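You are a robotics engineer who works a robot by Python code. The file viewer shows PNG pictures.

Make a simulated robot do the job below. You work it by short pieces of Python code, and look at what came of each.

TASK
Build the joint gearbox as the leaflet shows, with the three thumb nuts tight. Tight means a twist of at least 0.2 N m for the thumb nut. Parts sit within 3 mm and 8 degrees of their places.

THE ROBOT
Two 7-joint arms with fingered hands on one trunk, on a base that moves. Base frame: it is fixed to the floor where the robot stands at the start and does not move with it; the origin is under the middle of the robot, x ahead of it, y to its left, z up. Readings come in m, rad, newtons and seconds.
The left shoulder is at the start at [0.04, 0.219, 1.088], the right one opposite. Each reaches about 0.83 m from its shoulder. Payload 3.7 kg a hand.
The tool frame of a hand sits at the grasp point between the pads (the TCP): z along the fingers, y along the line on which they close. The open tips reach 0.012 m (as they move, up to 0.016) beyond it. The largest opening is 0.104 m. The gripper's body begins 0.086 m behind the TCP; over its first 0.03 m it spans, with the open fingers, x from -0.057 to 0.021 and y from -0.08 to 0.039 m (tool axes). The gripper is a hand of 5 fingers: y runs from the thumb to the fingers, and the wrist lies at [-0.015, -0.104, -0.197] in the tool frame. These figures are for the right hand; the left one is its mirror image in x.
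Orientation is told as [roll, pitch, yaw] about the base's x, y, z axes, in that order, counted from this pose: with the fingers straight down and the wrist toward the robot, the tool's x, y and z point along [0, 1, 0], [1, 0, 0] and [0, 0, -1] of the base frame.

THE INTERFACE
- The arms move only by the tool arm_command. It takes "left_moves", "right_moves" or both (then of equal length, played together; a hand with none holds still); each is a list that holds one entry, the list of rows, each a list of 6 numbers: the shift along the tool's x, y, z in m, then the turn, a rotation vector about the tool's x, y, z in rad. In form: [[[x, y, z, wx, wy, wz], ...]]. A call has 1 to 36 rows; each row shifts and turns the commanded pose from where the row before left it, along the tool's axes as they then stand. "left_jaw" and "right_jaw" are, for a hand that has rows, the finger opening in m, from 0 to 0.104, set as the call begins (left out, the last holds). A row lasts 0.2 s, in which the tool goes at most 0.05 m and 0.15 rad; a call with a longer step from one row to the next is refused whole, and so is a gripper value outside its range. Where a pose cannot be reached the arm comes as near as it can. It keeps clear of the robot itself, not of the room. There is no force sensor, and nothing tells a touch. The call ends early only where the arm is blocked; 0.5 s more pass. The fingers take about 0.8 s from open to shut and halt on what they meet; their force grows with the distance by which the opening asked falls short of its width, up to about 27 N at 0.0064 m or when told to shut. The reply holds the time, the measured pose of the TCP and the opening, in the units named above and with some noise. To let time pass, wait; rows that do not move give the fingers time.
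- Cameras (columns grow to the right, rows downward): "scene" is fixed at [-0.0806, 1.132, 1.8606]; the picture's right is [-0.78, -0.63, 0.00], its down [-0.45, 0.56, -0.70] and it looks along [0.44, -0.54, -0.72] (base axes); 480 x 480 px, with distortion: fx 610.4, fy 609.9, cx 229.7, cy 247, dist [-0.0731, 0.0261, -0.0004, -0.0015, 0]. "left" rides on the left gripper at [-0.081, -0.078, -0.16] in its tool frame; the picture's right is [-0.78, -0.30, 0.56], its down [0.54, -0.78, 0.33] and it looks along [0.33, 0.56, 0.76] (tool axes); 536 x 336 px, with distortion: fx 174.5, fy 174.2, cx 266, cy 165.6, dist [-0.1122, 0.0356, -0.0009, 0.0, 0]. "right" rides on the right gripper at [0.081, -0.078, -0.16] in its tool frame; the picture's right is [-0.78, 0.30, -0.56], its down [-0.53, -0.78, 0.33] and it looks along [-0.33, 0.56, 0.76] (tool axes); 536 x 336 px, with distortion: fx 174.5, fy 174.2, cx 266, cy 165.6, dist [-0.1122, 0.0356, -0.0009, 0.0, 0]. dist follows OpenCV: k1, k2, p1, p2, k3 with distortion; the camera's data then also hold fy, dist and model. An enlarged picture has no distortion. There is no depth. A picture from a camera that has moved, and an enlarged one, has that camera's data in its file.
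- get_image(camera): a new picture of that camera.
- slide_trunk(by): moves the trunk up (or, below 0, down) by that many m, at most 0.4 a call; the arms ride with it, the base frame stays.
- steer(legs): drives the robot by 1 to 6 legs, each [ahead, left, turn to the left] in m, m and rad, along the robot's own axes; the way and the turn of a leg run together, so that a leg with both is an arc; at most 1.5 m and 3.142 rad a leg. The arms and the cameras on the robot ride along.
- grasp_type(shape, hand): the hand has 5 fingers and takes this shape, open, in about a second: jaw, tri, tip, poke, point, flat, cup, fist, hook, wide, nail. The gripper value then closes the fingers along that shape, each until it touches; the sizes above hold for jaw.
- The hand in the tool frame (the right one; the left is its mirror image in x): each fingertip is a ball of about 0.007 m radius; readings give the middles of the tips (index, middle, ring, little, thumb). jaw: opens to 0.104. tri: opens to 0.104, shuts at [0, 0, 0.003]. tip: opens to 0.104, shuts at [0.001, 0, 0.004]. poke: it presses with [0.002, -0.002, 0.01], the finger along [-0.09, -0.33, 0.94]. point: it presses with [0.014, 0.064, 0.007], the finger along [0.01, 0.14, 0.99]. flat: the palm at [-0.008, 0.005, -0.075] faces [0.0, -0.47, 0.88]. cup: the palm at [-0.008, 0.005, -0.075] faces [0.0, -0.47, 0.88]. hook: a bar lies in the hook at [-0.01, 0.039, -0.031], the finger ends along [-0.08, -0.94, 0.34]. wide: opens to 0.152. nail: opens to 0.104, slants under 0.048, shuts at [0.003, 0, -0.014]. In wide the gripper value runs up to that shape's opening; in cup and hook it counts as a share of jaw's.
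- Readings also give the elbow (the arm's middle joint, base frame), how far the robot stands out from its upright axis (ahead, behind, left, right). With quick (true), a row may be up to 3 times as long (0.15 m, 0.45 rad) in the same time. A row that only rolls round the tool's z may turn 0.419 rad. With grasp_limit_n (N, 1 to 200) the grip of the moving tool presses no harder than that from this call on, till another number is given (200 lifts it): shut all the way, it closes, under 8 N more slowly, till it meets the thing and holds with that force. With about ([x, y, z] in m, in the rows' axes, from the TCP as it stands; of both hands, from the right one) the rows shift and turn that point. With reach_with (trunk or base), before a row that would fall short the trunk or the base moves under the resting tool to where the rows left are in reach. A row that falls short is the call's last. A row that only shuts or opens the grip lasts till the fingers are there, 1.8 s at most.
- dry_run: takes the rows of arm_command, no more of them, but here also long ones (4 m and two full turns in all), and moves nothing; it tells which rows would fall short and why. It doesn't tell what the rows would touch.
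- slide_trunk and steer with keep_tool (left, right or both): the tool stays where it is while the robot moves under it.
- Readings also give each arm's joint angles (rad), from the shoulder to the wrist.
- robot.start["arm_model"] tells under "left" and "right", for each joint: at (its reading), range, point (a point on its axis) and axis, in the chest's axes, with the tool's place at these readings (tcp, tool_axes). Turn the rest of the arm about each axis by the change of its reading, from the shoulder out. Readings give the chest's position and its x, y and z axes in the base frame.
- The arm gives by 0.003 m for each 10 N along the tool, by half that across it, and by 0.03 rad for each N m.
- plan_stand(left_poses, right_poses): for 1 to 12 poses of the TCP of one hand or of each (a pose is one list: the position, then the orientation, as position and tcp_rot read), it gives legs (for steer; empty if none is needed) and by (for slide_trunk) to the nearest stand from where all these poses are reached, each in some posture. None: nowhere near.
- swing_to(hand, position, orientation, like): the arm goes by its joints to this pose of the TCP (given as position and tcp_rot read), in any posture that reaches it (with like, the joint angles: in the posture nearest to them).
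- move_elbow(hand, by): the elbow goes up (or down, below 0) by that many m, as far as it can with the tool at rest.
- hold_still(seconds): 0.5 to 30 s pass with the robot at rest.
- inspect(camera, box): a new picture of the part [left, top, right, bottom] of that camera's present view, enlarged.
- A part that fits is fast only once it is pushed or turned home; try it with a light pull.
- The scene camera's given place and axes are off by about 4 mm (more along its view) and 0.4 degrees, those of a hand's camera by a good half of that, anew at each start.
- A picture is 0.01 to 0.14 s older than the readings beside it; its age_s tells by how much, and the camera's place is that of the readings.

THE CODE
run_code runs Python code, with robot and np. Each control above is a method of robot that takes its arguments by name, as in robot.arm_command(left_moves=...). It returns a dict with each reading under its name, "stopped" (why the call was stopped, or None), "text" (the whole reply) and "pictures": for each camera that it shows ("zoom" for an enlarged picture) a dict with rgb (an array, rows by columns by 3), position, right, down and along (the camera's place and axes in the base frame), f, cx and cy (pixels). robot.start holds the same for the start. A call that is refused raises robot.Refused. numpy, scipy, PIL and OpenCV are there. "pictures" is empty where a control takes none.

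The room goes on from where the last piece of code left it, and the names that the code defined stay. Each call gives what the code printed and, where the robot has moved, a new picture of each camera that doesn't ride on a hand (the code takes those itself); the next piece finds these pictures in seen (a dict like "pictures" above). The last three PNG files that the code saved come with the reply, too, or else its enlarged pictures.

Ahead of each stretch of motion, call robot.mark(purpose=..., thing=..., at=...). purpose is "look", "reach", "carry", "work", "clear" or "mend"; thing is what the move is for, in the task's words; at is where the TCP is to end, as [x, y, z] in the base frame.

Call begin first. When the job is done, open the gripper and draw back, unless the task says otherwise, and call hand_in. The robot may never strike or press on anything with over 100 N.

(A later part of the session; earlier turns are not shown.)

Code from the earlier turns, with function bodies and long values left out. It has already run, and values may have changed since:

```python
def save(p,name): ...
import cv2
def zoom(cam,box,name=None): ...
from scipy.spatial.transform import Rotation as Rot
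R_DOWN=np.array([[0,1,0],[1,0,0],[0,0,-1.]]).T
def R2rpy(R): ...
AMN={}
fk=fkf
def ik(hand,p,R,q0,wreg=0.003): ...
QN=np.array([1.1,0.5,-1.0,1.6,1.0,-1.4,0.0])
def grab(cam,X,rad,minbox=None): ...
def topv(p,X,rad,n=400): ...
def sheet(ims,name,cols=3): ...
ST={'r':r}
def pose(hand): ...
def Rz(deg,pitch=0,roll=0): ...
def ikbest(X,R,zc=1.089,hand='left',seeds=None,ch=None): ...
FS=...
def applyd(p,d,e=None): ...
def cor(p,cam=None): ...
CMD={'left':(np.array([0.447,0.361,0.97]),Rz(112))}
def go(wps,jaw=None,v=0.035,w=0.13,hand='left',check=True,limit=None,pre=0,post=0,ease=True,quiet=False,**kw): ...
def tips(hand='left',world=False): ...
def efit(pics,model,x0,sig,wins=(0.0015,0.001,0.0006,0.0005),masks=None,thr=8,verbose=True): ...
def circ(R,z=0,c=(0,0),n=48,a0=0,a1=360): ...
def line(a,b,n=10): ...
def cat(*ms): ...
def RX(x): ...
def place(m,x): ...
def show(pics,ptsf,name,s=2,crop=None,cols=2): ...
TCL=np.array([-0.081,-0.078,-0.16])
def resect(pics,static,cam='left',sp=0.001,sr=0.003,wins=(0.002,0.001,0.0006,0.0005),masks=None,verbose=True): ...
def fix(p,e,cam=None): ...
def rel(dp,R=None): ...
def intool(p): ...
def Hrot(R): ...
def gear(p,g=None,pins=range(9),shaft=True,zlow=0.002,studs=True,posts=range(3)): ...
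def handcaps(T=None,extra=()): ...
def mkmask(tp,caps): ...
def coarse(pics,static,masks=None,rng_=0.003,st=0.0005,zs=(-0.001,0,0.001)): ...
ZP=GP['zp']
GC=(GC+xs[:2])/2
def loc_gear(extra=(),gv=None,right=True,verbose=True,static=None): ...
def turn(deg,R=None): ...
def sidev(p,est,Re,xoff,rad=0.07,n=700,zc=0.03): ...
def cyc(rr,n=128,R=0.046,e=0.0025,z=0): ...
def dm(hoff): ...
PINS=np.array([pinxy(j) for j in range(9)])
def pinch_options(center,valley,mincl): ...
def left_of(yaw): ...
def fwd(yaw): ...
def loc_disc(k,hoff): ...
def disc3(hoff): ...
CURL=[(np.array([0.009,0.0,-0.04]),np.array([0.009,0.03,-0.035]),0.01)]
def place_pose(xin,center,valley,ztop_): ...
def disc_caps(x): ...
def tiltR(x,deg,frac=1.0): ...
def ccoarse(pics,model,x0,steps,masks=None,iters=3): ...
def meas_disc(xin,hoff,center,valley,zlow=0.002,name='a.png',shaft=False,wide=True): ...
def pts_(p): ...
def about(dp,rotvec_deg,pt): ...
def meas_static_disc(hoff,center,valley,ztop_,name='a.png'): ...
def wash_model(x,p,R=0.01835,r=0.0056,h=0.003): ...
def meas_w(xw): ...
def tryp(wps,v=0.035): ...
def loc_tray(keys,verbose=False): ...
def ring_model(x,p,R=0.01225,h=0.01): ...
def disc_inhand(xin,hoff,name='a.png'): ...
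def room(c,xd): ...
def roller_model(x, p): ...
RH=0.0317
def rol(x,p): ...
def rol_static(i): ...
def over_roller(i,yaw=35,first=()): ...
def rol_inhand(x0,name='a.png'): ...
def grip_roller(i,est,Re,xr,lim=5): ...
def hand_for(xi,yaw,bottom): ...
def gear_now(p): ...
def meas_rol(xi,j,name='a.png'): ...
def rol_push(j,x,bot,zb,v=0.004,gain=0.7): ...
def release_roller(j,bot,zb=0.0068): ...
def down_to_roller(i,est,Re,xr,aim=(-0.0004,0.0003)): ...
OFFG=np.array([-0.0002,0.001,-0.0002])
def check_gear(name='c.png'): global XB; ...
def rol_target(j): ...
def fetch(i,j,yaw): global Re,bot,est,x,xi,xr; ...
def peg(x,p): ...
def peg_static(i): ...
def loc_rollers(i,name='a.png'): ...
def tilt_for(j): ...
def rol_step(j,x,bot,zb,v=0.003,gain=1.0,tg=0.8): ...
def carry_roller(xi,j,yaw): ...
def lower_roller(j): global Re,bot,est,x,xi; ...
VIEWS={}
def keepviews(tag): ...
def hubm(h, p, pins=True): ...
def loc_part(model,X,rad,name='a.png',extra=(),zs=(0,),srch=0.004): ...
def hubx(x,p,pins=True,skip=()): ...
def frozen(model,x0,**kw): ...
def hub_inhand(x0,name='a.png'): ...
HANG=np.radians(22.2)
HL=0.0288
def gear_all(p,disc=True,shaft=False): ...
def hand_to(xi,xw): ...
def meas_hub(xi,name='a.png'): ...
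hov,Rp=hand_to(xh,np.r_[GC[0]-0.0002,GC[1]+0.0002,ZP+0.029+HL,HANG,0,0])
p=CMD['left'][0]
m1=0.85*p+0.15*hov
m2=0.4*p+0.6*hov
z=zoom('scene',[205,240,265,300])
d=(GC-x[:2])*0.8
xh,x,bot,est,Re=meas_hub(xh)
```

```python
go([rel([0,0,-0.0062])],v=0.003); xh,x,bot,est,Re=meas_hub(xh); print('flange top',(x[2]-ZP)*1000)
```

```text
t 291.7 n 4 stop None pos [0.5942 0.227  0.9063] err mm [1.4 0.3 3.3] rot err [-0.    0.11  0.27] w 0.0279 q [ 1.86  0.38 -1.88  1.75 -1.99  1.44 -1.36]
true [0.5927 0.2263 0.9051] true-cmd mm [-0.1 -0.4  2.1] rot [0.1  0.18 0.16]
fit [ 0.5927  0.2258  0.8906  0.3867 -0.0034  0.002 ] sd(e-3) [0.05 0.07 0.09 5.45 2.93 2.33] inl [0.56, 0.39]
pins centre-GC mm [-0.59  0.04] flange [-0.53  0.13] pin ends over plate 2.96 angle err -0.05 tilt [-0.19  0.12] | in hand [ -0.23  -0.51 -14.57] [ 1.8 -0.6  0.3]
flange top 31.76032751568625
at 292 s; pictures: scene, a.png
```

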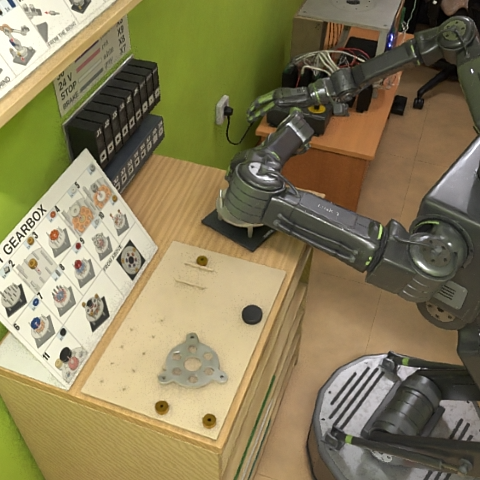

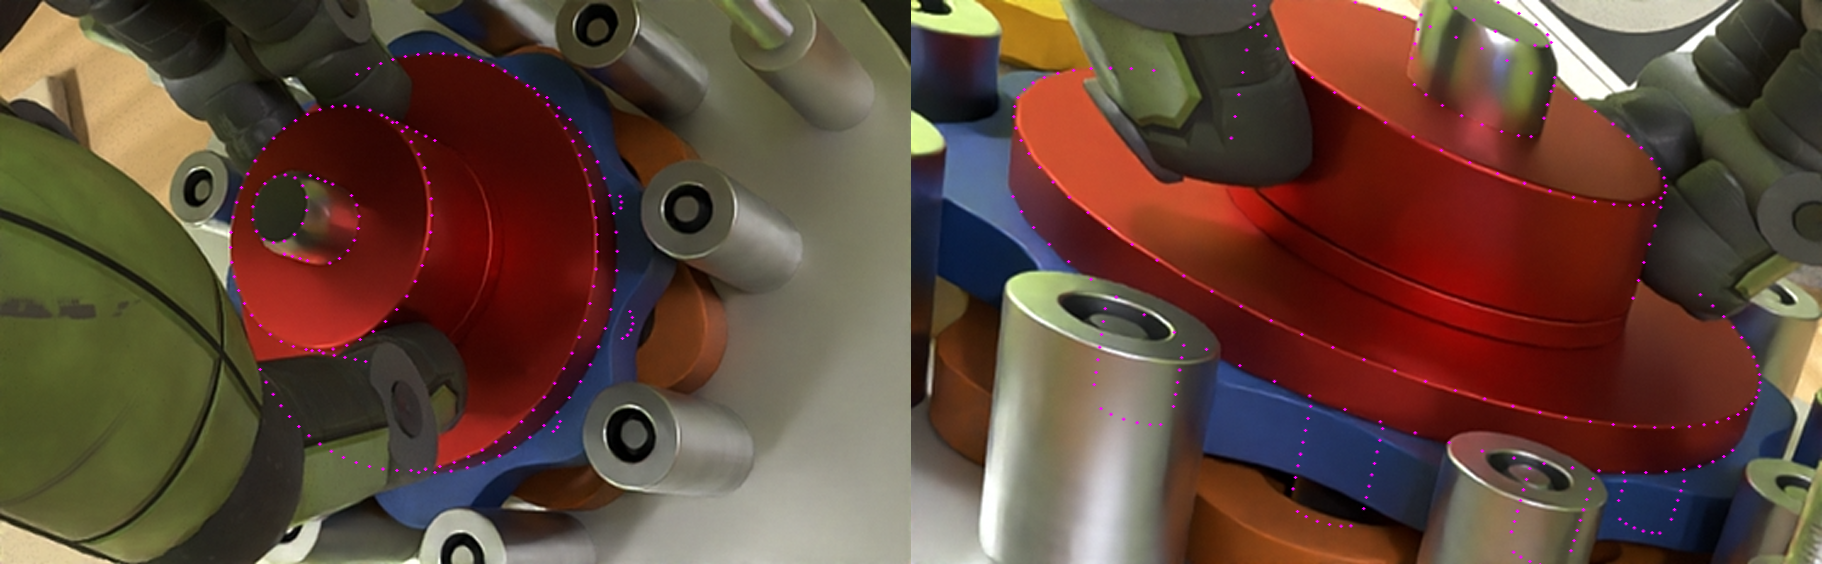

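```python
pcv=grab('scene',[0.41,0.64,0.82],0.08); pn=zoom('scene',[145,380,225,440]); pn['cam']='scene'
big_=lambda p,s:cv2.resize(np.asarray(p['rgb']).astype(np.uint8),None,fx=s,fy=s,interpolation=cv2.INTER_CUBIC)
sheet([big_(pcv,2),big_(pn,2)],'a.png',2)
V=VIEWS['r4h']; tv=topv(cor(V['cover']),[0.41,0.64,0.824],0.1,900); ts=topv(cor(pcv),[0.41,0.64,0.824],0.1,900); sheet([ts,tv],'b.png',2)
```

```text
at 292 s; pictures: a.png, b.png
```

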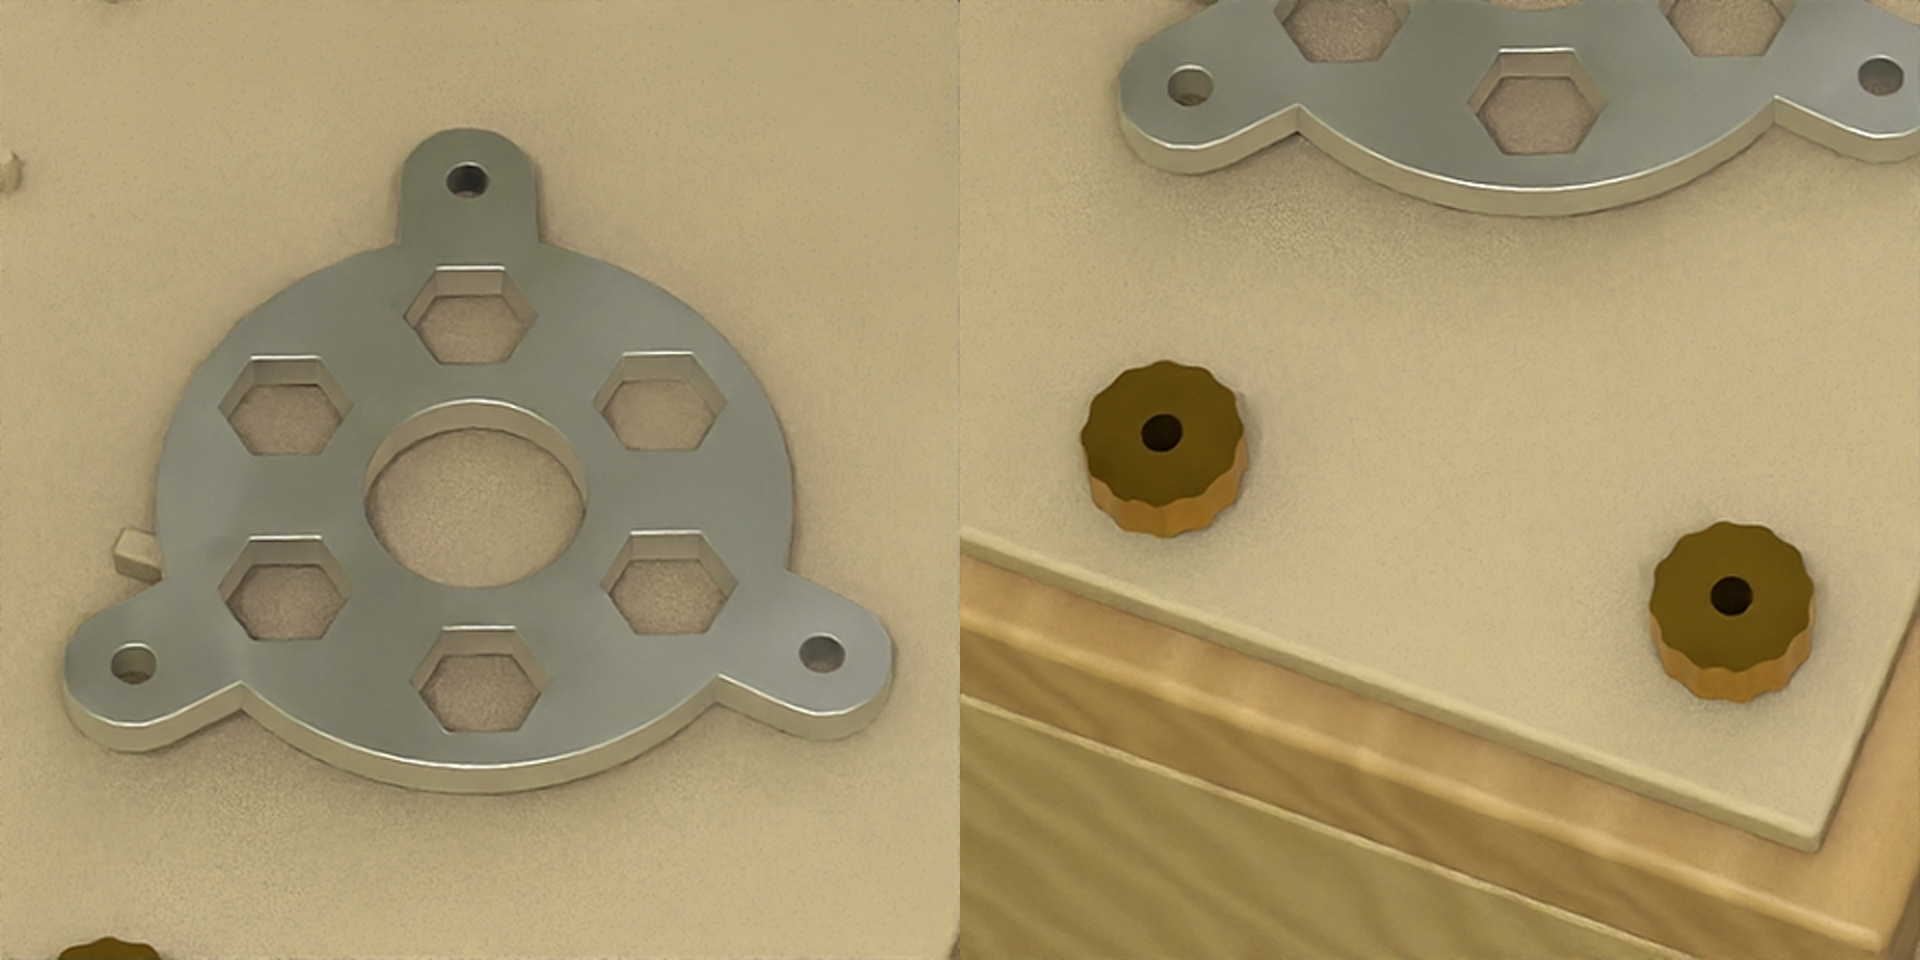

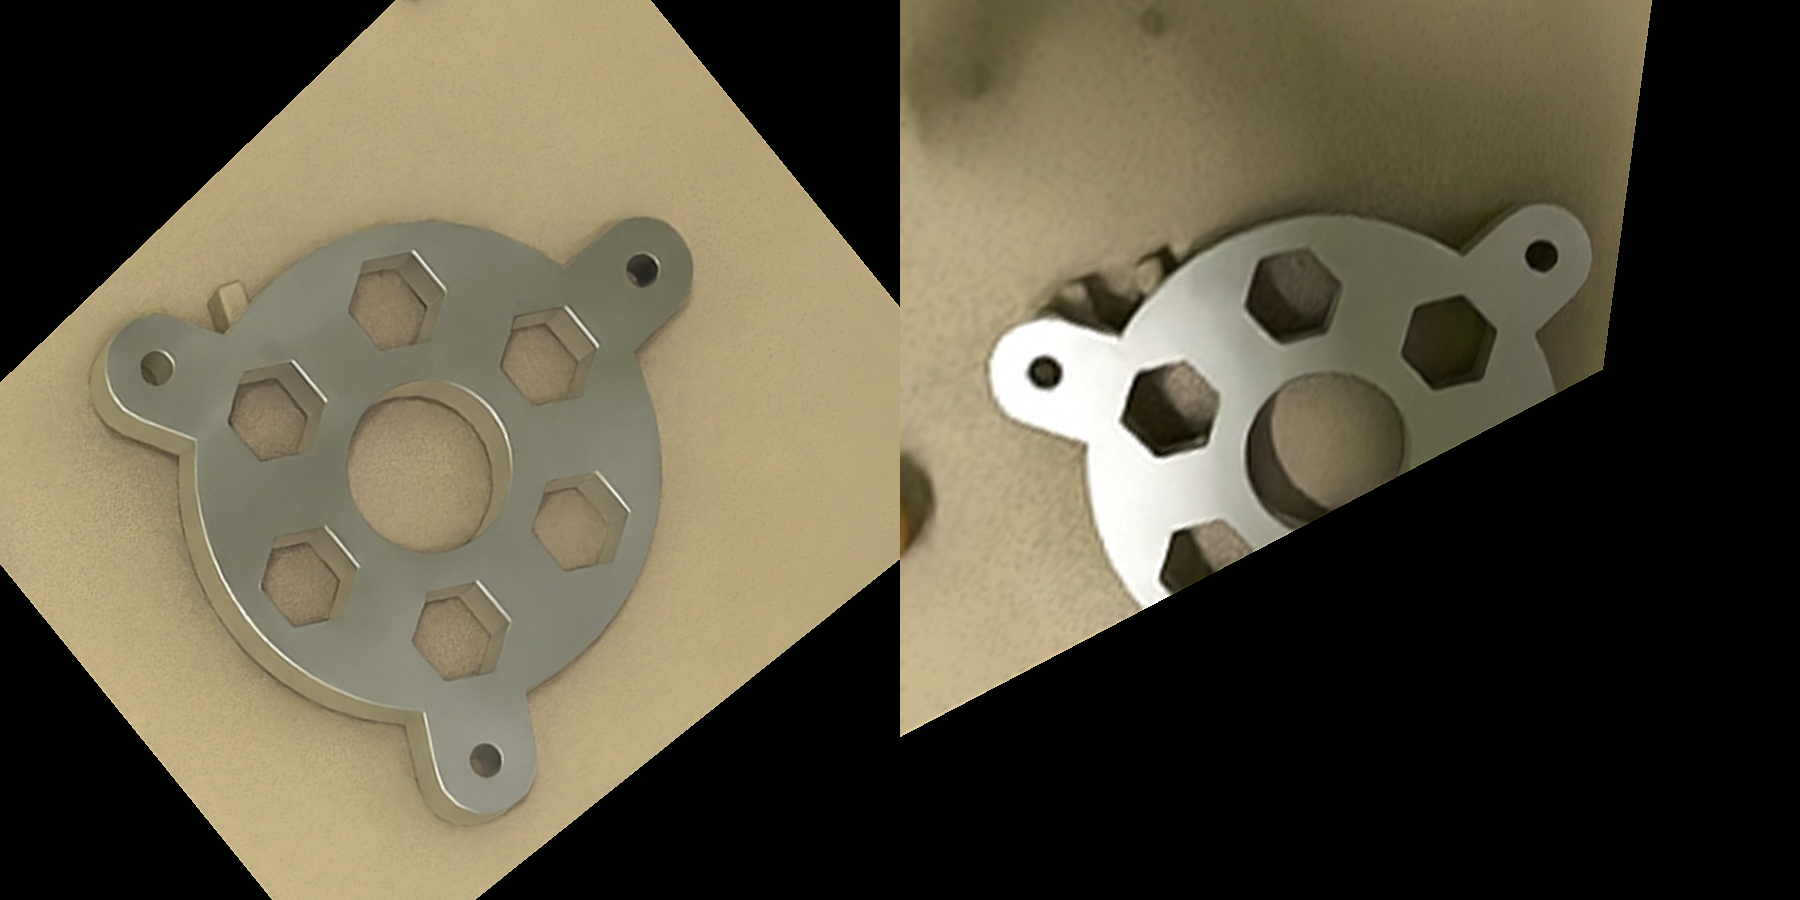

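```python
def poly(pts,n=5):
    ms=[]
    for a,b in zip(pts,np.roll(pts,-1,0)): ms.append(line(np.r_[a+0.15*(b-a),0],np.r_[b-0.15*(b-a),0],n))
    return cat(*ms)
CS=dict(Rb=0.0525,Re=0.066,re=0.012,rh=0.0036,rc=0.0186,Rx=0.036,rx=0.011,t=0.007)
def cover_local(c,q=None,hexes=True):
    ms=[circ(c['rc'],0,(0,0),40)]; ha=np.degrees(np.arcsin(c['re']/c['Rb']))
    for k in range(3):
        a=120*k; u=np.array([np.cos(np.radians(a)),np.sin(np.radians(a))]); v=np.array([-u[1],u[0]])
        ms+=[circ(c['Rb'],0,(0,0),26,a+ha+2,a+120-ha-2),circ(c['rh'],0,c['Re']*u,14),circ(c['re'],0,c['Re']*u,14,a-85,a+85)]
        for s in(-1,1): ms.append(line(np.r_[0.054*u+s*c['re']*v,0],np.r_[c['Re']*u+s*c['re']*v,0],4))
    if hexes:
        for k in range(6):
            a=np.radians(60*k); cc=c['Rx']*np.array([np.cos(a),np.sin(a)]); ms.append(poly(cc+c['rx']*np.c_[np.cos(np.radians(30+60*np.arange(6))),np.sin(np.radians(30+60*np.arange(6)))],3))
    if q is not None:
        P,T=cat(*[circ(c['Rb'],-c['t'],(0,0),20,120*k+ha+2,120*k+120-ha-2) for k in range(3)]); N=np.c_[T[:,1],-T[:,0]]; D=q['position'][:2]-P[:,:2]
        ok=(N*D).sum(1)/np.linalg.norm(D,axis=1)>0.5
        if ok.any(): ms.append((P[ok],T[ok]))
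    return cat(*ms)
keys=['Rb','re','rh','rc','Rx','rx','t']
def covm(x,p):
    c=dict(CS); c.update(zip(keys,x[6:])); return place(cover_local(c,{'position':RX(xc0).T@(p['position']-xc0[:3])}),x)
xc0=np.r_[0.4065,0.6448,0.822,np.radians(71.3),0,0,[CS[k] for k in keys]]
psc=cor(pcv); xc=ccoarse([psc],lambda x,p:place(cover_local(CS),x),xc0[:6],[.001,.001,0,.01,0,0]); xc0[:6]=xc
xc=efit([psc],covm,xc0,[.002,.002,.004,.02,.02,.02]+[.001]*7,wins=(0.0015,0.001,0.0007,0.0005)); print(np.degrees(xc[3:6]))
show([psc],lambda p:covm(xc,p)[0],'a.png',s=2)
```

```text
fit [ 0.4083  0.6427  0.8195  1.267   0.0646 -0.0348  0.054   0.0119  0.0037  0.0188  0.037   0.0117  0.0069] sd(e-3) [0.6  0.6  1.28 1.1  1.98 2.07 0.08 0.09 0.06 0.1  0.08 0.06 0.17] inl [0.84]
[72.596   3.7011 -1.9926]
at 292 s; pictures: a.png
```

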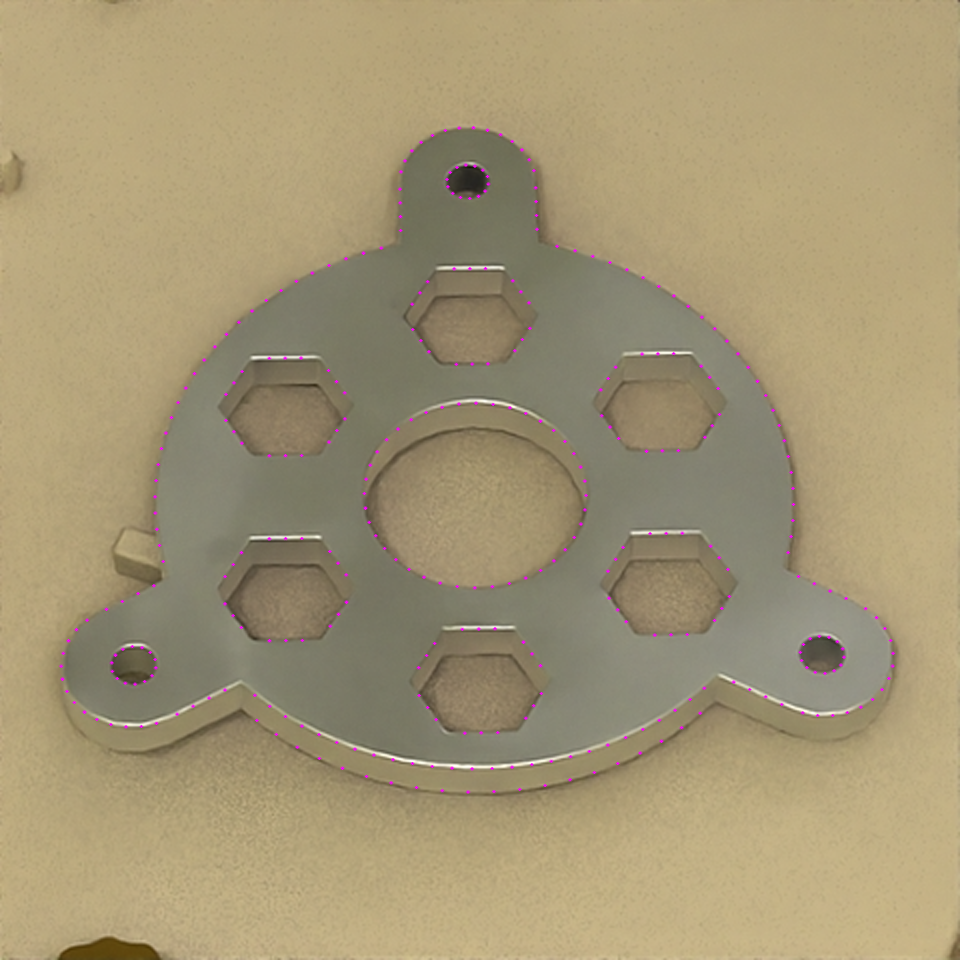

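```python
def withtool(p,est,Re):
    q=intool(cor(p))
    q['position']=est+Re@q['position']
    for k in('right','down','along'): q[k]=Re@q[k]
    return q
V=VIEWS['r4h']; plv=withtool(V['cover'],*V['tool']); plv2=withtool(V['nut2'],*V['tool']); print(plv['position'],cor(V['cover'])['position'])
xc0=xc.copy()
xc2=efit([psc,plv,plv2],covm,xc0,[.002,.002,.004,.02,.02,.02]+[.001]*7,wins=(0.002,0.0012,0.0007,0.0005)); print(np.degrees(xc2[3:6]))
show([plv,plv2],lambda p:covm(xc2,p)[0],'a.png',s=1.8)
for yw in(-17.4,102.6):
    print(yw,ikbest(np.array([0.408,0.643,0.82]),Rz(yw),1.088,seeds=FS),ikbest(np.array([0.408,0.643,0.90]),Rz(yw),1.088,seeds=FS),'|',ikbest(np.r_[GC,0.9],Rz(yw-23.2),1.088,seeds=FS),ikbest(np.r_[GC,0.96],Rz(yw-23.2),1.088,seeds=FS))
print(AMN['left']['lo'],AMN['left']['hi'])
```

```text
[0.4662 0.6573 1.0204] [0.4664 0.6583 1.0209]
fit [ 0.4079  0.6433  0.8205  1.2686  0.0671 -0.035   0.0539  0.0118  0.0037  0.0191  0.0371  0.0117  0.0068] sd(e-3) [0.03 0.04 0.07 0.76 1.56 1.68 0.04 0.05 0.05 0.07 0.05 0.04 0.17] inl [0.81, 0.47, 0.37]
[72.6848  3.8444 -2.0052]
-17.4 (np.float64(0.3), array([-0.19,  2.18, -0.75,  1.91, -2.56, -0.28, -1.96]), array([0.15, 0.64, 1.25])) None | (np.float64(0.35), array([ 1.95,  0.58, -2.07,  1.72, -1.58,  0.65, -2.66]), array([0.36, 0.53, 1.18])) (np.float64(0.27), array([ 1.93,  0.62, -1.85,  1.69, -1.53,  0.87, -2.74]), array([0.35, 0.54, 1.18]))
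102.6 (np.float64(0.23), array([ 2.02,  1.36, -2.34,  2.  , -2.04,  1.74, -0.7 ]), array([0.18, 0.68, 1.11])) (np.float64(0.06), array([ 2.2 ,  1.4 , -2.23,  2.03, -1.96,  1.95, -0.83]), array([0.16, 0.68, 1.12])) | (np.float64(0.3), array([ 1.93, -0.01, -2.14,  1.23, -1.42,  1.7 , -0.68]), array([0.4 , 0.35, 1.19])) (np.float64(0.22), array([ 2.03, -0.  , -2.1 ,  1.2 , -1.37,  1.78, -0.76]), array([0.39, 0.36, 1.22]))
[-1.1519 -0.4014 -2.5656  0.0349 -2.8623 -2.0071 -3.002 ] [2.9671 2.5656 2.5656 2.5133 2.8623 2.0071 3.002 ]
at 292 s; pictures: a.png
```

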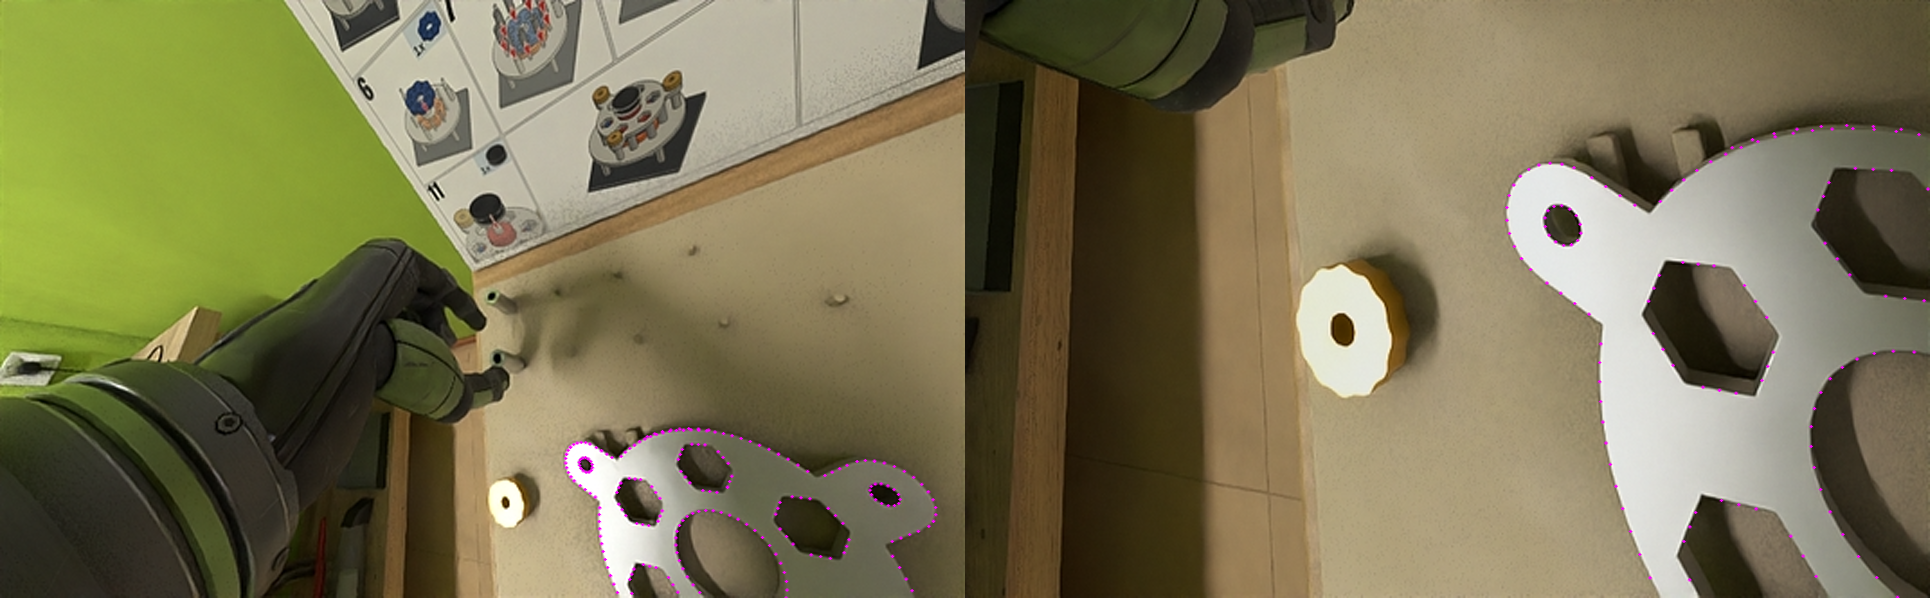

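```python
pr_,Rr_=pose('right'); ps_=cor(grab('scene',pr_-Rr_[:,2]*0.03,0.1)); pr2=cor(robot.inspect(camera='right',box=[200,90,400,300])['pictures']['zoom'],'right')
im1=sidev(ps_,pr_,Rr_,0.003,rad=0.085,n=850); im2=sidev(pr2,pr_,Rr_,0.003,rad=0.085,n=850); sheet([im1,im2],'a.png',2)
print(ST['r']['right_fingertips'],ST['r']['right_shape'],ST['r']['right_gripper_width'])
print(QN,FS)
Rc_=Rot.from_rotvec([xc2[4],xc2[5],0]).as_matrix()
for yw in(-17.4,-137.4):
    for X,R in(([0.408,0.643,0.82],Rc_@Rz(yw)),([0.408,0.643,0.9],Rz(yw)),([0.5,0.45,0.97],Rz(yw-12)),(np.r_[GC,0.96],Rz(yw-23.2)),(np.r_[GC,0.9],Rz(yw-23.2))):
        print(yw,X,ikbest(np.array(X),R,1.088))
```

```text
[[0.0061, 0.0577, 0.0032], [-0.0114, 0.0587, 0.0041], [-0.028, 0.0588, 0.0005], [-0.043, 0.0567, -0.0186], [0.0004, -0.0595, 0.0024]] jaw 0.1038
[ 1.1  0.5 -1.   1.6  1.  -1.4  0. ] [array([ 1.7   ,  0.2   , -1.7   ,  1.4   , -1.8416,  1.7   , -1.3416]), array([ 1.4   ,  0.8   , -1.5   ,  1.7   , -1.6416,  1.5   , -2.1416]), array([ 2.    ,  0.3   , -2.    ,  1.8   , -1.3416,  1.5   , -0.6416]), array([ 1.9   ,  0.5   , -2.2   ,  1.8   , -1.5416,  1.7   ,  0.0584]), array([ 2.2   ,  0.5   , -2.3   ,  1.8   , -1.2416,  1.5   ,  0.0584])]
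-17.4 [0.408, 0.643, 0.82] (np.float64(0.55), array([ 1.73,  1.9 , -1.93,  1.96,  1.56, -0.74, -0.3 ]), array([0.02, 0.68, 1.07]))
-17.4 [0.408, 0.643, 0.9] (np.float64(0.58), array([ 2.06,  1.91, -1.89,  1.93,  1.65, -1.14, -0.29]), array([0.02, 0.68, 1.04]))
-17.4 [0.5, 0.45, 0.97] (np.float64(0.48), array([ 0.93,  1.22, -0.53,  2.04,  1.46, -1.41,  0.17]), array([0.21, 0.67, 1.03]))
-17.4 [0.5932 0.2257 0.96  ] (np.float64(0.82), array([ 1.57,  0.63, -1.35,  1.69,  1.37, -1.18,  0.38]), array([0.37, 0.55, 1.09]))
-17.4 [0.5932 0.2257 0.9   ] (np.float64(0.8), array([ 1.58,  0.65, -1.56,  1.72,  1.33, -0.98,  0.43]), array([0.36, 0.55, 1.09]))
-137.4 [0.408, 0.643, 0.82] (np.float64(0.26), array([ 1.72,  1.29, -1.99,  1.33,  2.05, -1.75, -2.39]), array([0.2 , 0.67, 1.1 ]))
-137.4 [0.408, 0.643, 0.9] (np.float64(0.14), array([-0.93,  1.93,  0.68,  1.27,  2.27, -1.87, -2.44]), array([0.21, 0.67, 1.15]))
-137.4 [0.5, 0.45, 0.97] (np.float64(0.04), array([ 1.85,  0.82, -1.79,  1.26,  2.32, -1.97, -2.06]), array([0.32, 0.59, 1.15]))
-137.4 [0.5932 0.2257 0.96  ] None
-137.4 [0.5932 0.2257 0.9   ] None
at 292 s; pictures: a.png
```

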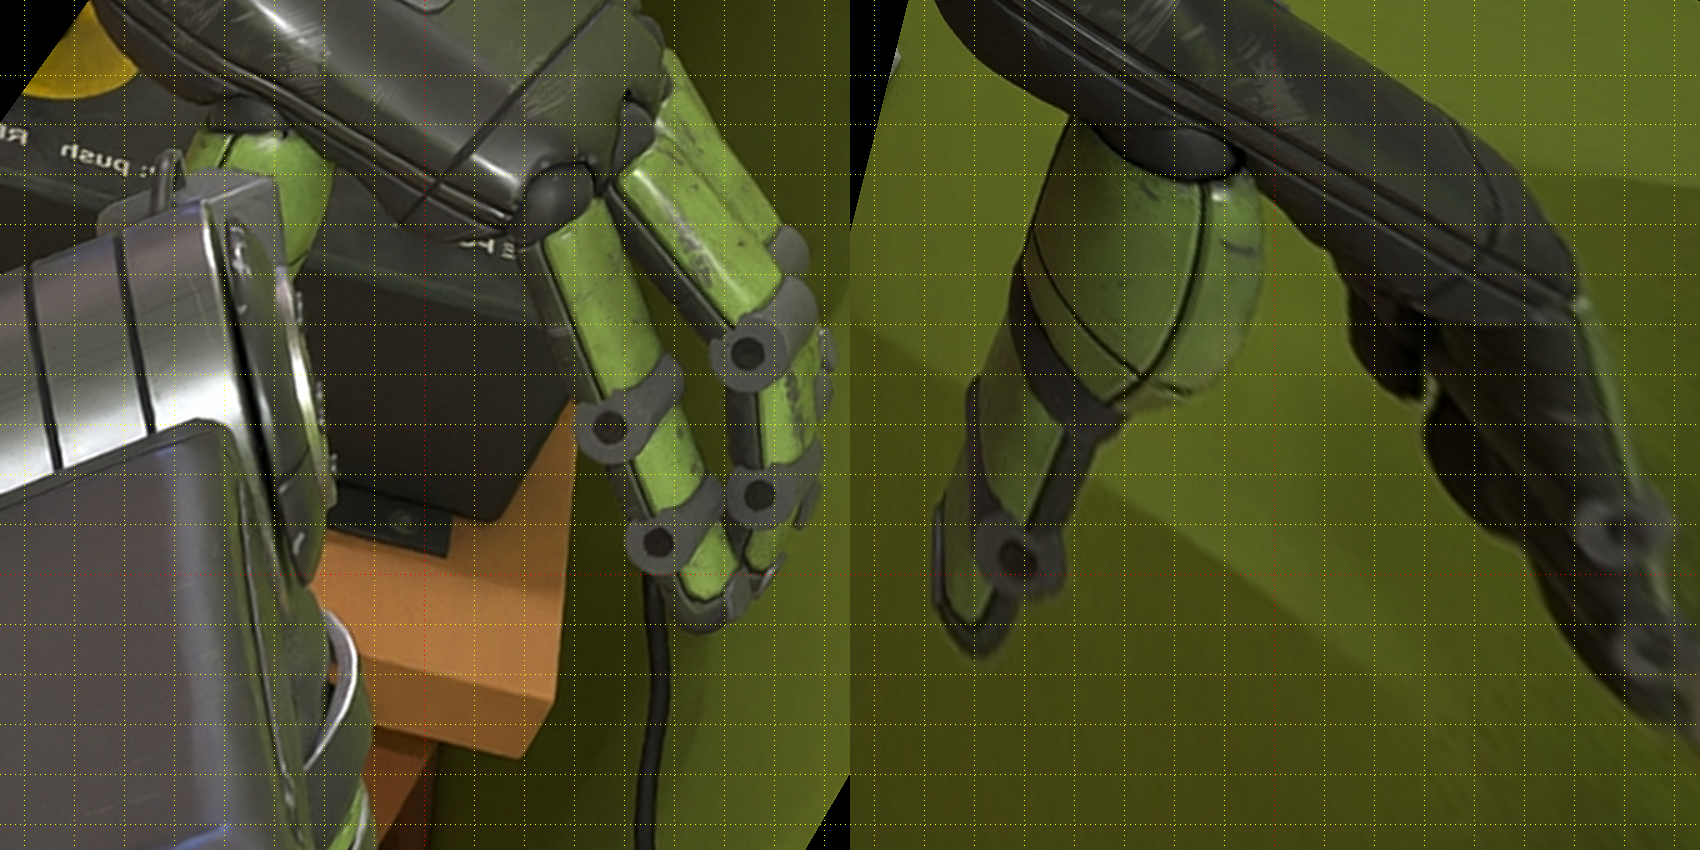

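```python
ch=np.array(ST['r']['chest position']); print(ch,ST['r']["left joints allow a turn about the tool's z of"])
def trace(q0,q1,n=11):
    for s in np.linspace(0,1,n):
        q=q0+(q1-q0)*s; t,R,P,A_=fk('left',q); t=t+ch; cam=t+R@TCL; wr=P[5]+ch; el=P[3]+ch
        pts=np.array([t+R@np.array(a) for a in([0,0.075,0.01],[0,-0.07,0.01],[0.058,0.06,0],[0,0.04,-0.09])]+[cam])
        print(round(s,1),'tcp',t.round(3),'zdir',R[:,2].round(2),'max t',round((pts[:,:2]@[0.95,0.31]).max(),3),'min z',round(pts[:,2].min(),3),'cam',cam.round(2),'wrist',wr.round(2),'elbow',el.round(2))
qn=np.array(ST['r']['left_joint angles'])
q0,e0,_=ik('left',np.array([0.53,0.34,0.99])-ch,Rz(5),qn,5e-4); print(q0.round(2),e0)
for seed in([2.0,1.9,-1.9,1.93,1.65,-1.1,-0.29],[1.5,1.5,-1.2,2.0,1.5,-1.3,-0.1],[1.0,1.5,-0.6,2.0,1.3,-1.3,0.0]):
    q1,e1,_=ik('left',np.array([0.408,0.643,0.91])-ch,Rz(-15),np.array(seed),5e-4); print(q1.round(2),e1); trace(q0,q1)
```

```text
[0.0645 0.1542 1.0865] [1.222, -1.92]
[ 2.05  0.9  -1.79  2.11 -1.86  1.38 -1.82] 4.01642844602086e-07
[ 2.02  1.92 -1.82  1.95  1.64 -1.16 -0.24] 1.4063521456941498e-07
0.0 tcp [0.53 0.34 0.99] zdir [ 0.  0. -1.] max t 0.682 min z 0.98 cam [0.46 0.25 1.15] wrist [0.42 0.35 1.19] elbow [0.29 0.61 1.18]
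0.1 tcp [0.495 0.289 0.995] zdir [-0.19 -0.48 -0.86] max t 0.628 min z 0.952 cam [0.47 0.28 1.19] wrist [0.43 0.38 1.19] elbow [0.27 0.63 1.17]
0.2 tcp [0.483 0.252 1.046] zdir [-0.21 -0.86 -0.46] max t 0.611 min z 0.973 cam [0.5  0.34 1.22] wrist [0.43 0.42 1.19] elbow [0.25 0.65 1.16]
0.3 tcp [0.501 0.252 1.125] zdir [-0.03 -1.    0.07] max t 0.622 min z 1.042 cam [0.52 0.42 1.23] wrist [0.43 0.46 1.18] elbow [0.22 0.66 1.14]
0.4 tcp [0.543 0.306 1.196] zdir [ 0.29 -0.81  0.51] max t 0.655 min z 1.118 cam [0.53 0.5  1.2 ] wrist [0.42 0.49 1.18] elbow [0.2  0.67 1.13]
0.5 tcp [0.588 0.405 1.23 ] zdir [ 0.63 -0.36  0.69] max t 0.703 min z 1.141 cam [0.51 0.57 1.15] wrist [0.41 0.53 1.17] elbow [0.17 0.68 1.12]
0.6 tcp [0.613 0.523 1.21 ] zdir [0.83 0.17 0.53] max t 0.765 min z 1.098 cam [0.48 0.6  1.1 ] wrist [0.4  0.56 1.16] elbow [0.14 0.69 1.1 ]
0.7 tcp [0.604 0.625 1.14 ] zdir [0.82 0.56 0.1 ] max t 0.799 min z 1.054 cam [0.43 0.61 1.05] wrist [0.38 0.6  1.15] elbow [0.11 0.69 1.09]
0.8 tcp [0.559 0.683 1.046] zdir [ 0.63  0.65 -0.43] max t 0.793 min z 1.036 cam [0.38 0.6  1.04] wrist [0.36 0.63 1.14] elbow [0.08 0.69 1.07]
0.9 tcp [0.489 0.685 0.96 ] zdir [ 0.32  0.43 -0.85] max t 0.752 min z 0.943 cam [0.34 0.59 1.04] wrist [0.34 0.66 1.12] elbow [0.05 0.68 1.06]
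1.0 tcp [0.408 0.643 0.91 ] zdir [ 0. -0. -1.] max t 0.669 min z 0.9 cam [0.31 0.58 1.07] wrist [0.31 0.68 1.11] elbow [0.02 0.68 1.04]
[ 1.52  1.91 -1.47  1.95  1.77 -0.98 -0.26] 1.2259485804474475e-06
0.0 tcp [0.53 0.34 0.99] zdir [ 0.  0. -1.] max t 0.682 min z 0.98 cam [0.46 0.25 1.15] wrist [0.42 0.35 1.19] elbow [0.29 0.61 1.18]
0.1 tcp [0.489 0.286 0.986] zdir [-0.23 -0.48 -0.85] max t 0.623 min z 0.941 cam [0.47 0.28 1.18] wrist [0.43 0.38 1.18] elbow [0.28 0.63 1.16]
0.2 tcp [0.472 0.246 1.031] zdir [-0.27 -0.86 -0.43] max t 0.602 min z 0.955 cam [0.5  0.34 1.2 ] wrist [0.44 0.42 1.17] elbow [0.25 0.65 1.14]
0.3 tcp [0.49  0.245 1.101] zdir [-0.08 -0.99  0.09] max t 0.628 min z 1.019 cam [0.53 0.41 1.2 ] wrist [0.43 0.45 1.16] elbow [0.23 0.66 1.13]
0.4 tcp [0.536 0.293 1.163] zdir [ 0.28 -0.82  0.5 ] max t 0.66 min z 1.084 cam [0.54 0.49 1.16] wrist [0.43 0.49 1.15] elbow [0.2  0.67 1.11]
0.5 tcp [0.588 0.385 1.187] zdir [ 0.66 -0.4   0.63] max t 0.684 min z 1.102 cam [0.52 0.55 1.11] wrist [0.42 0.53 1.14] elbow [0.17 0.68 1.1 ]
0.6 tcp [0.618 0.496 1.162] zdir [0.89 0.09 0.44] max t 0.75 min z 1.058 cam [0.48 0.59 1.06] wrist [0.41 0.56 1.13] elbow [0.14 0.69 1.09]
0.7 tcp [0.611 0.594 1.095] zdir [0.89 0.45 0.01] max t 0.786 min z 1.022 cam [0.43 0.6  1.02] wrist [0.39 0.6  1.12] elbow [0.11 0.69 1.09]
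0.8 tcp [0.565 0.656 1.013] zdir [ 0.67  0.56 -0.49] max t 0.789 min z 1.002 cam [0.38 0.59 1.01] wrist [0.37 0.63 1.11] elbow [0.08 0.69 1.09]
0.9 tcp [0.491 0.67  0.943] zdir [ 0.33  0.38 -0.86] max t 0.749 min z 0.926 cam [0.34 0.58 1.03] wrist [0.34 0.66 1.11] elbow [0.05 0.68 1.09]
1.0 tcp [0.408 0.643 0.91 ] zdir [-0.  0. -1.] max t 0.669 min z 0.9 cam [0.31 0.58 1.07] wrist [0.31 0.68 1.11] elbow [0.02 0.68 1.09]
[ 1.12  1.94 -1.21  1.95  1.89 -0.84 -0.31] 1.7293511285259474e-06
0.0 tcp [0.53 0.34 0.99] zdir [ 0.  0. -1.] max t 0.682 min z 0.98 cam [0.46 0.25 1.15] wrist [0.42 0.35 1.19] elbow [0.29 0.61 1.18]
0.1 tcp [0.483 0.285 0.979] zdir [-0.26 -0.49 -0.84] max t 0.62 min z 0.933 cam [0.48 0.28 1.17] wrist [0.43 0.38 1.17] elbow [0.28 0.63 1.16]
0.2 tcp [0.463 0.246 1.019] zdir [-0.31 -0.86 -0.4 ] max t 0.595 min z 0.943 cam [0.5  0.34 1.19] wrist [0.44 0.42 1.16] elbow [0.26 0.65 1.13]
0.3 tcp [0.481 0.245 1.085] zdir [-0.1  -0.99  0.12] max t 0.631 min z 1.004 cam [0.53 0.41 1.17] wrist [0.44 0.46 1.14] elbow [0.23 0.66 1.11]
0.4 tcp [0.529 0.293 1.139] zdir [ 0.29 -0.82  0.5 ] max t 0.662 min z 1.059 cam [0.54 0.49 1.13] wrist [0.43 0.49 1.13] elbow [0.2  0.67 1.1 ]
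0.5 tcp [0.583 0.382 1.155] zdir [ 0.69 -0.42  0.59] max t 0.683 min z 1.075 cam [0.52 0.55 1.08] wrist [0.42 0.53 1.11] elbow [0.17 0.68 1.09]
0.6 tcp [0.614 0.489 1.125] zdir [0.93 0.05 0.37] max t 0.75 min z 1.026 cam [0.48 0.59 1.03] wrist [0.41 0.57 1.1 ] elbow [0.14 0.69 1.09]
0.7 tcp [0.606 0.585 1.06 ] zdir [ 0.92  0.39 -0.06] max t 0.773 min z 0.997 cam [0.42 0.6  1.  ] wrist [0.39 0.6  1.1 ] elbow [0.11 0.69 1.09]
0.8 tcp [0.558 0.646 0.987] zdir [ 0.68  0.5  -0.54] max t 0.78 min z 0.974 cam [0.37 0.59 1.  ] wrist [0.36 0.63 1.09] elbow [0.07 0.69 1.1 ]
0.9 tcp [0.485 0.664 0.93 ] zdir [ 0.33  0.34 -0.88] max t 0.743 min z 0.913 cam [0.33 0.58 1.02] wrist [0.34 0.66 1.1 ] elbow [0.04 0.68 1.12]
1.0 tcp [0.408 0.643 0.91 ] zdir [-0.  0. -1.] max t 0.669 min z 0.9 cam [0.31 0.58 1.07] wrist [0.31 0.68 1.11] elbow [0.02 0.67 1.14]
at 292 s; pictures: none, as the robot has not moved
```

```python
robot.mark(purpose='clear',thing='red hub',at=[0.50,0.41,1.01])
go([],jaw=0.048,post=1,quiet=True)
p=CMD['left'][0]
go([rel([0,0,0.035]),(p+[-0.015,0.03,0.08],Rz(20)),(np.array([0.49,0.42,1.01]),Rz(20))],v=0.04)
def check_hub(name='c.png'):
    global XHUB
    ps=[]
    for cam,rad in(('right',0.06),('scene',0.06)):
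        p=grab(cam,[GC[0],GC[1],0.89],rad); d=coarse([cor(p)],gear_all,None,0.0025,zs=(-0.001,0,0.001)); pre=applyd(p,np.zeros(6),np.r_[-d,0,0,0])
        e=resect([pre],gear_all,cam,sp=0.001,sr=0.002 if cam=='right' else 0.0003,wins=(0.001,0.0007,0.0005),verbose=False); e[:3]-=d; ps.append(fix(p,e))
    x0=np.r_[GC,ZP+0.0317,HANG,0,0]; XHUB=efit(ps,frozen(hubx,x0,pins=False),x0,[.001,.001,.001,0,.015,.015],wins=(0.001,0.0006,0.0005)); print('hub',((XHUB[:2]-GC)*1000).round(2),round((XHUB[2]-ZP)*1000,2),np.degrees(XHUB[4:]).round(2))
    show(ps,lambda p:hubx(XHUB,p,False)[0],name,s=1.5,cols=2); return ps
_=check_hub()
qn=np.array(ST['r']['left_joint angles']); q1,e1,_=ik('left',np.array([0.408,0.643,0.98])-ch,Rz(-15),np.array([1.9,1.8,-1.7,1.95,1.6,-1.3,-0.25]),5e-4); print(q1.round(2),e1); trace(qn,q1)
```

```text
t 295.3 n 9 stop None pos [0.4908 0.4229 1.0115] err mm [0.8 2.9 1.5] rot err [-0.05 -0.02 -0.06] w 0.0481 q [ 2.16  1.11 -1.78  2.2  -1.81  1.57 -1.74]
fit [ 0.5926  0.2257  0.8903  0.3875  0.0021 -0.0001] sd(e-3) [0.06 0.12 0.06 0.   3.31 2.5 ] inl [0.77, 0.18]
hub [-0.57 -0.04] 31.52 [ 0.12 -0.  ]
[ 1.99  1.85 -1.58  1.91  1.72 -1.35 -0.19] 1.6819604372823295e-07
0.0 tcp [0.493 0.419 1.015] zdir [ 0.  0. -1.] max t 0.673 min z 1.005 cam [0.45 0.32 1.17] wrist [0.39 0.4  1.21] elbow [0.24 0.65 1.17]
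0.1 tcp [0.468 0.344 1.019] zdir [-0.13 -0.51 -0.85] max t 0.62 min z 0.976 cam [0.45 0.34 1.21] wrist [0.39 0.42 1.21] elbow [0.22 0.66 1.16]
0.2 tcp [0.457 0.287 1.077] zdir [-0.15 -0.89 -0.43] max t 0.592 min z 1.002 cam [0.47 0.38 1.25] wrist [0.39 0.45 1.21] elbow [0.2  0.67 1.15]
0.3 tcp [0.471 0.277 1.168] zdir [-0.01 -0.99  0.13] max t 0.6 min z 1.086 cam [0.48 0.45 1.26] wrist [0.39 0.48 1.21] elbow [0.19 0.67 1.13]
0.4 tcp [0.508 0.327 1.254] zdir [ 0.27 -0.75  0.6 ] max t 0.63 min z 1.17 cam [0.49 0.52 1.24] wrist [0.39 0.51 1.21] elbow [0.17 0.68 1.12]
0.5 tcp [0.553 0.426 1.298] zdir [ 0.56 -0.27  0.78] max t 0.677 min z 1.195 cam [0.48 0.58 1.2 ] wrist [0.38 0.54 1.21] elbow [0.15 0.68 1.11]
0.6 tcp [0.583 0.543 1.282] zdir [0.76 0.26 0.59] max t 0.746 min z 1.145 cam [0.46 0.61 1.14] wrist [0.38 0.57 1.2 ] elbow [0.13 0.69 1.1 ]
0.7 tcp [0.584 0.64  1.211] zdir [0.78 0.61 0.12] max t 0.788 min z 1.108 cam [0.42 0.61 1.11] wrist [0.36 0.6  1.2 ] elbow [0.11 0.69 1.09]
0.8 tcp [0.551 0.69  1.114] zdir [ 0.62  0.65 -0.43] max t 0.786 min z 1.095 cam [0.38 0.6  1.1 ] wrist [0.35 0.63 1.19] elbow [0.09 0.69 1.08]
0.9 tcp [0.488 0.686 1.027] zdir [ 0.33  0.4  -0.85] max t 0.75 min z 1.007 cam [0.34 0.58 1.11] wrist [0.33 0.66 1.18] elbow [0.06 0.69 1.07]
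1.0 tcp [0.408 0.643 0.98 ] zdir [ 0.  0. -1.] max t 0.669 min z 0.97 cam [0.31 0.58 1.14] wrist [0.31 0.68 1.18] elbow [0.04 0.68 1.06]
at 295 s; pictures: scene, c.png
```

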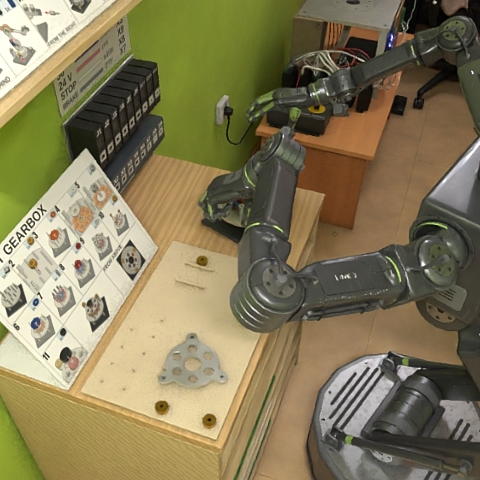

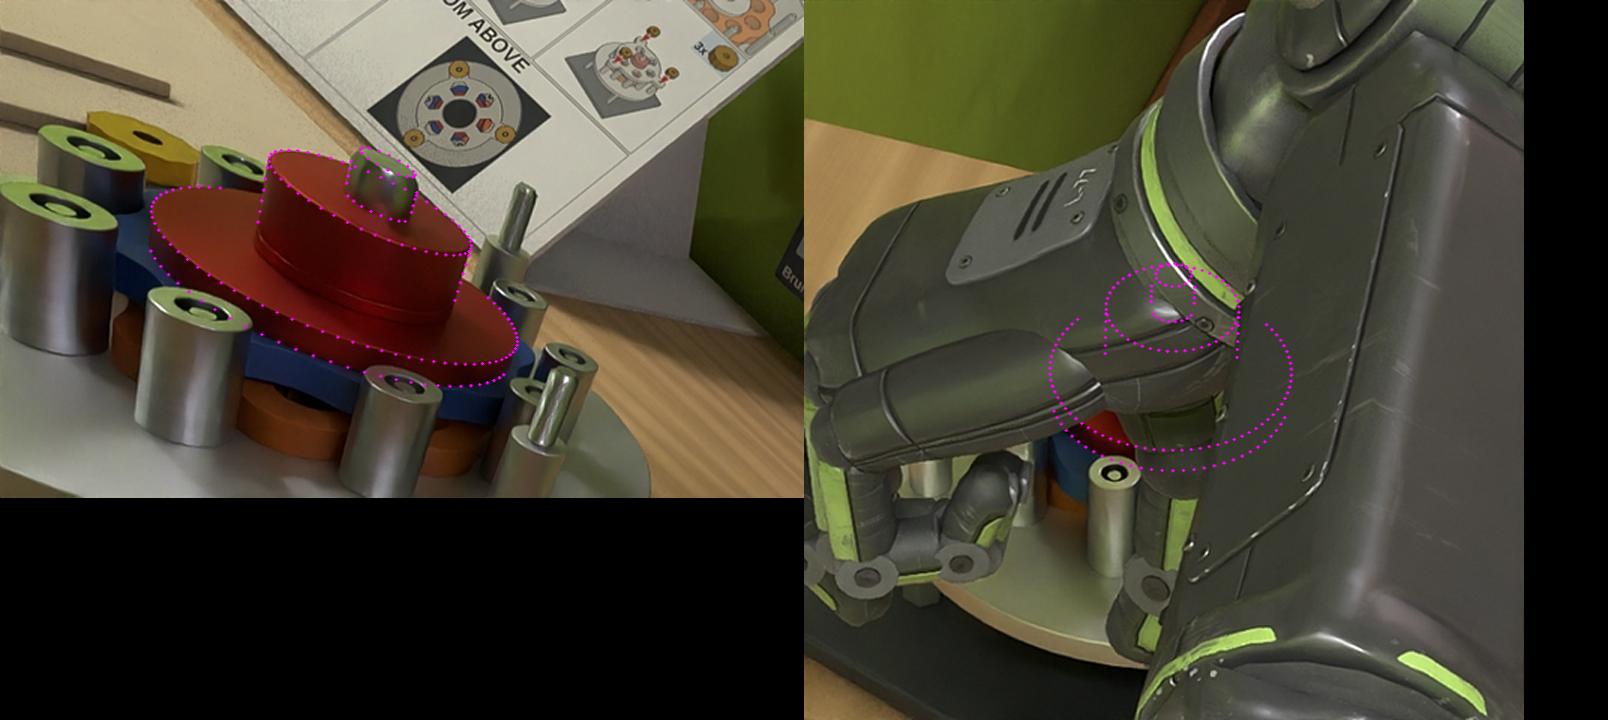

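```python
robot.mark(purpose='reach',thing='grey cover',at=[0.408,0.643,0.82])
try:
    r=robot.swing_to(hand='left',position=[0.408,0.643,0.98],orientation=[0,0,float(np.radians(-15))],like=[float(v) for v in q1]); ST['r']=r
    CMD['left']=(np.array([0.408,0.643,0.98]),Rz(-15)); print(r['text'][:900])
except robot.Refused as ex: print('refused',ex)
```

```text
t: 301.2
left_position: [0.4079, 0.6425, 0.9802]
left_tcp_rot: [-0.001, 0.002, -0.264]
left_gripper_width: 0.0481
left_shape: tri
left_fingertips: [[-0.009, 0.0309, 0.0034], [0.0087, 0.0323, 0.0045], [0.0254, -0.0072, -0.0561], [0.0366, -0.0074, -0.0618], [0.0002, -0.0321, 0.0029]]
left_joint angles: [1.803, 1.831, -1.407, 1.902, 1.756, -1.323, -0.175]
left_elbow: [0.0392, 0.686, 1.0683]
right_position: [0.6932, 0.0076, 0.9232]
right_tcp_rot: [-0.004, -0.523, 0.734]
right_gripper_width: 0.1038
right_shape: jaw
right_fingertips: [[0.0061, 0.0577, 0.0032], [-0.0114, 0.0587, 0.0041], [-0.028, 0.0588, 0.0005], [-0.043, 0.0567, -0.0186], [0.0004, -0.0595, 0.0024]]
right_joint angles: [2.084, 0.644, -2.538, 1.536, -1.916, -0.241, -2.379]
right_elbow: [0.3388, -0.2455, 1.1932]
trunk travel left (down, up): [-0.323, 0.148]
robot x, y, heading: [0.0594, 0.1552, 0.002]
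stands out: [0.701, 0.392, 0
at 301 s; pictures: scene
```

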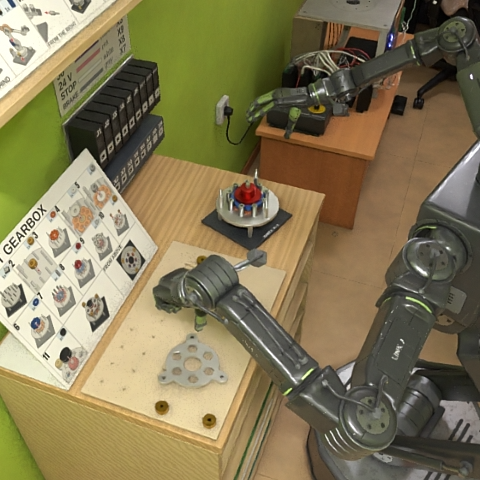

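```python
ST['r']=robot.grasp_type(shape='wide',hand='left'); print(ST['r']['left_gripper_width'],tips())
CS.update(dict(zip(keys,xc2[6:]))); CS['t']=0.007; CS['Rb']=0.054; XC=xc2[:6].copy()
Rc_=Rot.from_rotvec([XC[4],XC[5],0]).as_matrix(); nz=Rc_[:,2]; RC=Rc_@Rz(-15.5)
go([(XC[:3]+nz*0.06,RC),(XC[:3]+nz*0.03,RC)],jaw=0.124,v=0.03,post=1); print(tips())
def covw(p,x=None,hexes=True):
    x=XC if x is None else x; return place(cover_local(CS,{'position':RX(x).T@(p['position']-x[:3])},hexes),x)
est,Re,e=loc_part(covw,XC[:3],0.085)
V=keepviews('cov'); sheet([np.asarray(V[k]['rgb']).astype(np.uint8) for k in('full','knob','nut1','nut2')],'b.png',2)
```

```text
0.149 [[-0.006   0.0823 -0.0136]
 [ 0.0107  0.0791 -0.011 ]
 [ 0.0301  0.0744 -0.0118]
 [ 0.0454  0.0713 -0.0293]
 [ 0.0007 -0.0827 -0.0139]]
t 303.7 n 7 stop None pos [0.4069 0.6422 0.8507] err mm [0.1 0.9 0.3] rot err [-0.22  0.05 -0.17] w 0.1246 q [ 1.65  1.92 -1.75  2.02  1.57 -0.82 -0.23]
[[-0.0059  0.0682 -0.0036]
 [ 0.0107  0.0686 -0.0017]
 [ 0.0282  0.0694 -0.0056]
 [ 0.0426  0.0654 -0.0261]
 [-0.0001 -0.0702 -0.0032]]
fit [-0.0002  0.      0.0003  0.0008  0.0001 -0.0006] sd(e-3) [0.32 0.35 0.32 1.72 1.68 1.15] inl [0.69]
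true [0.4066 0.6411 0.8499] true-cmd [-0.2 -0.2 -0.6] rot [-0.35 -0.07 -0.06]
at 304 s; pictures: scene, a.png, b.png
```

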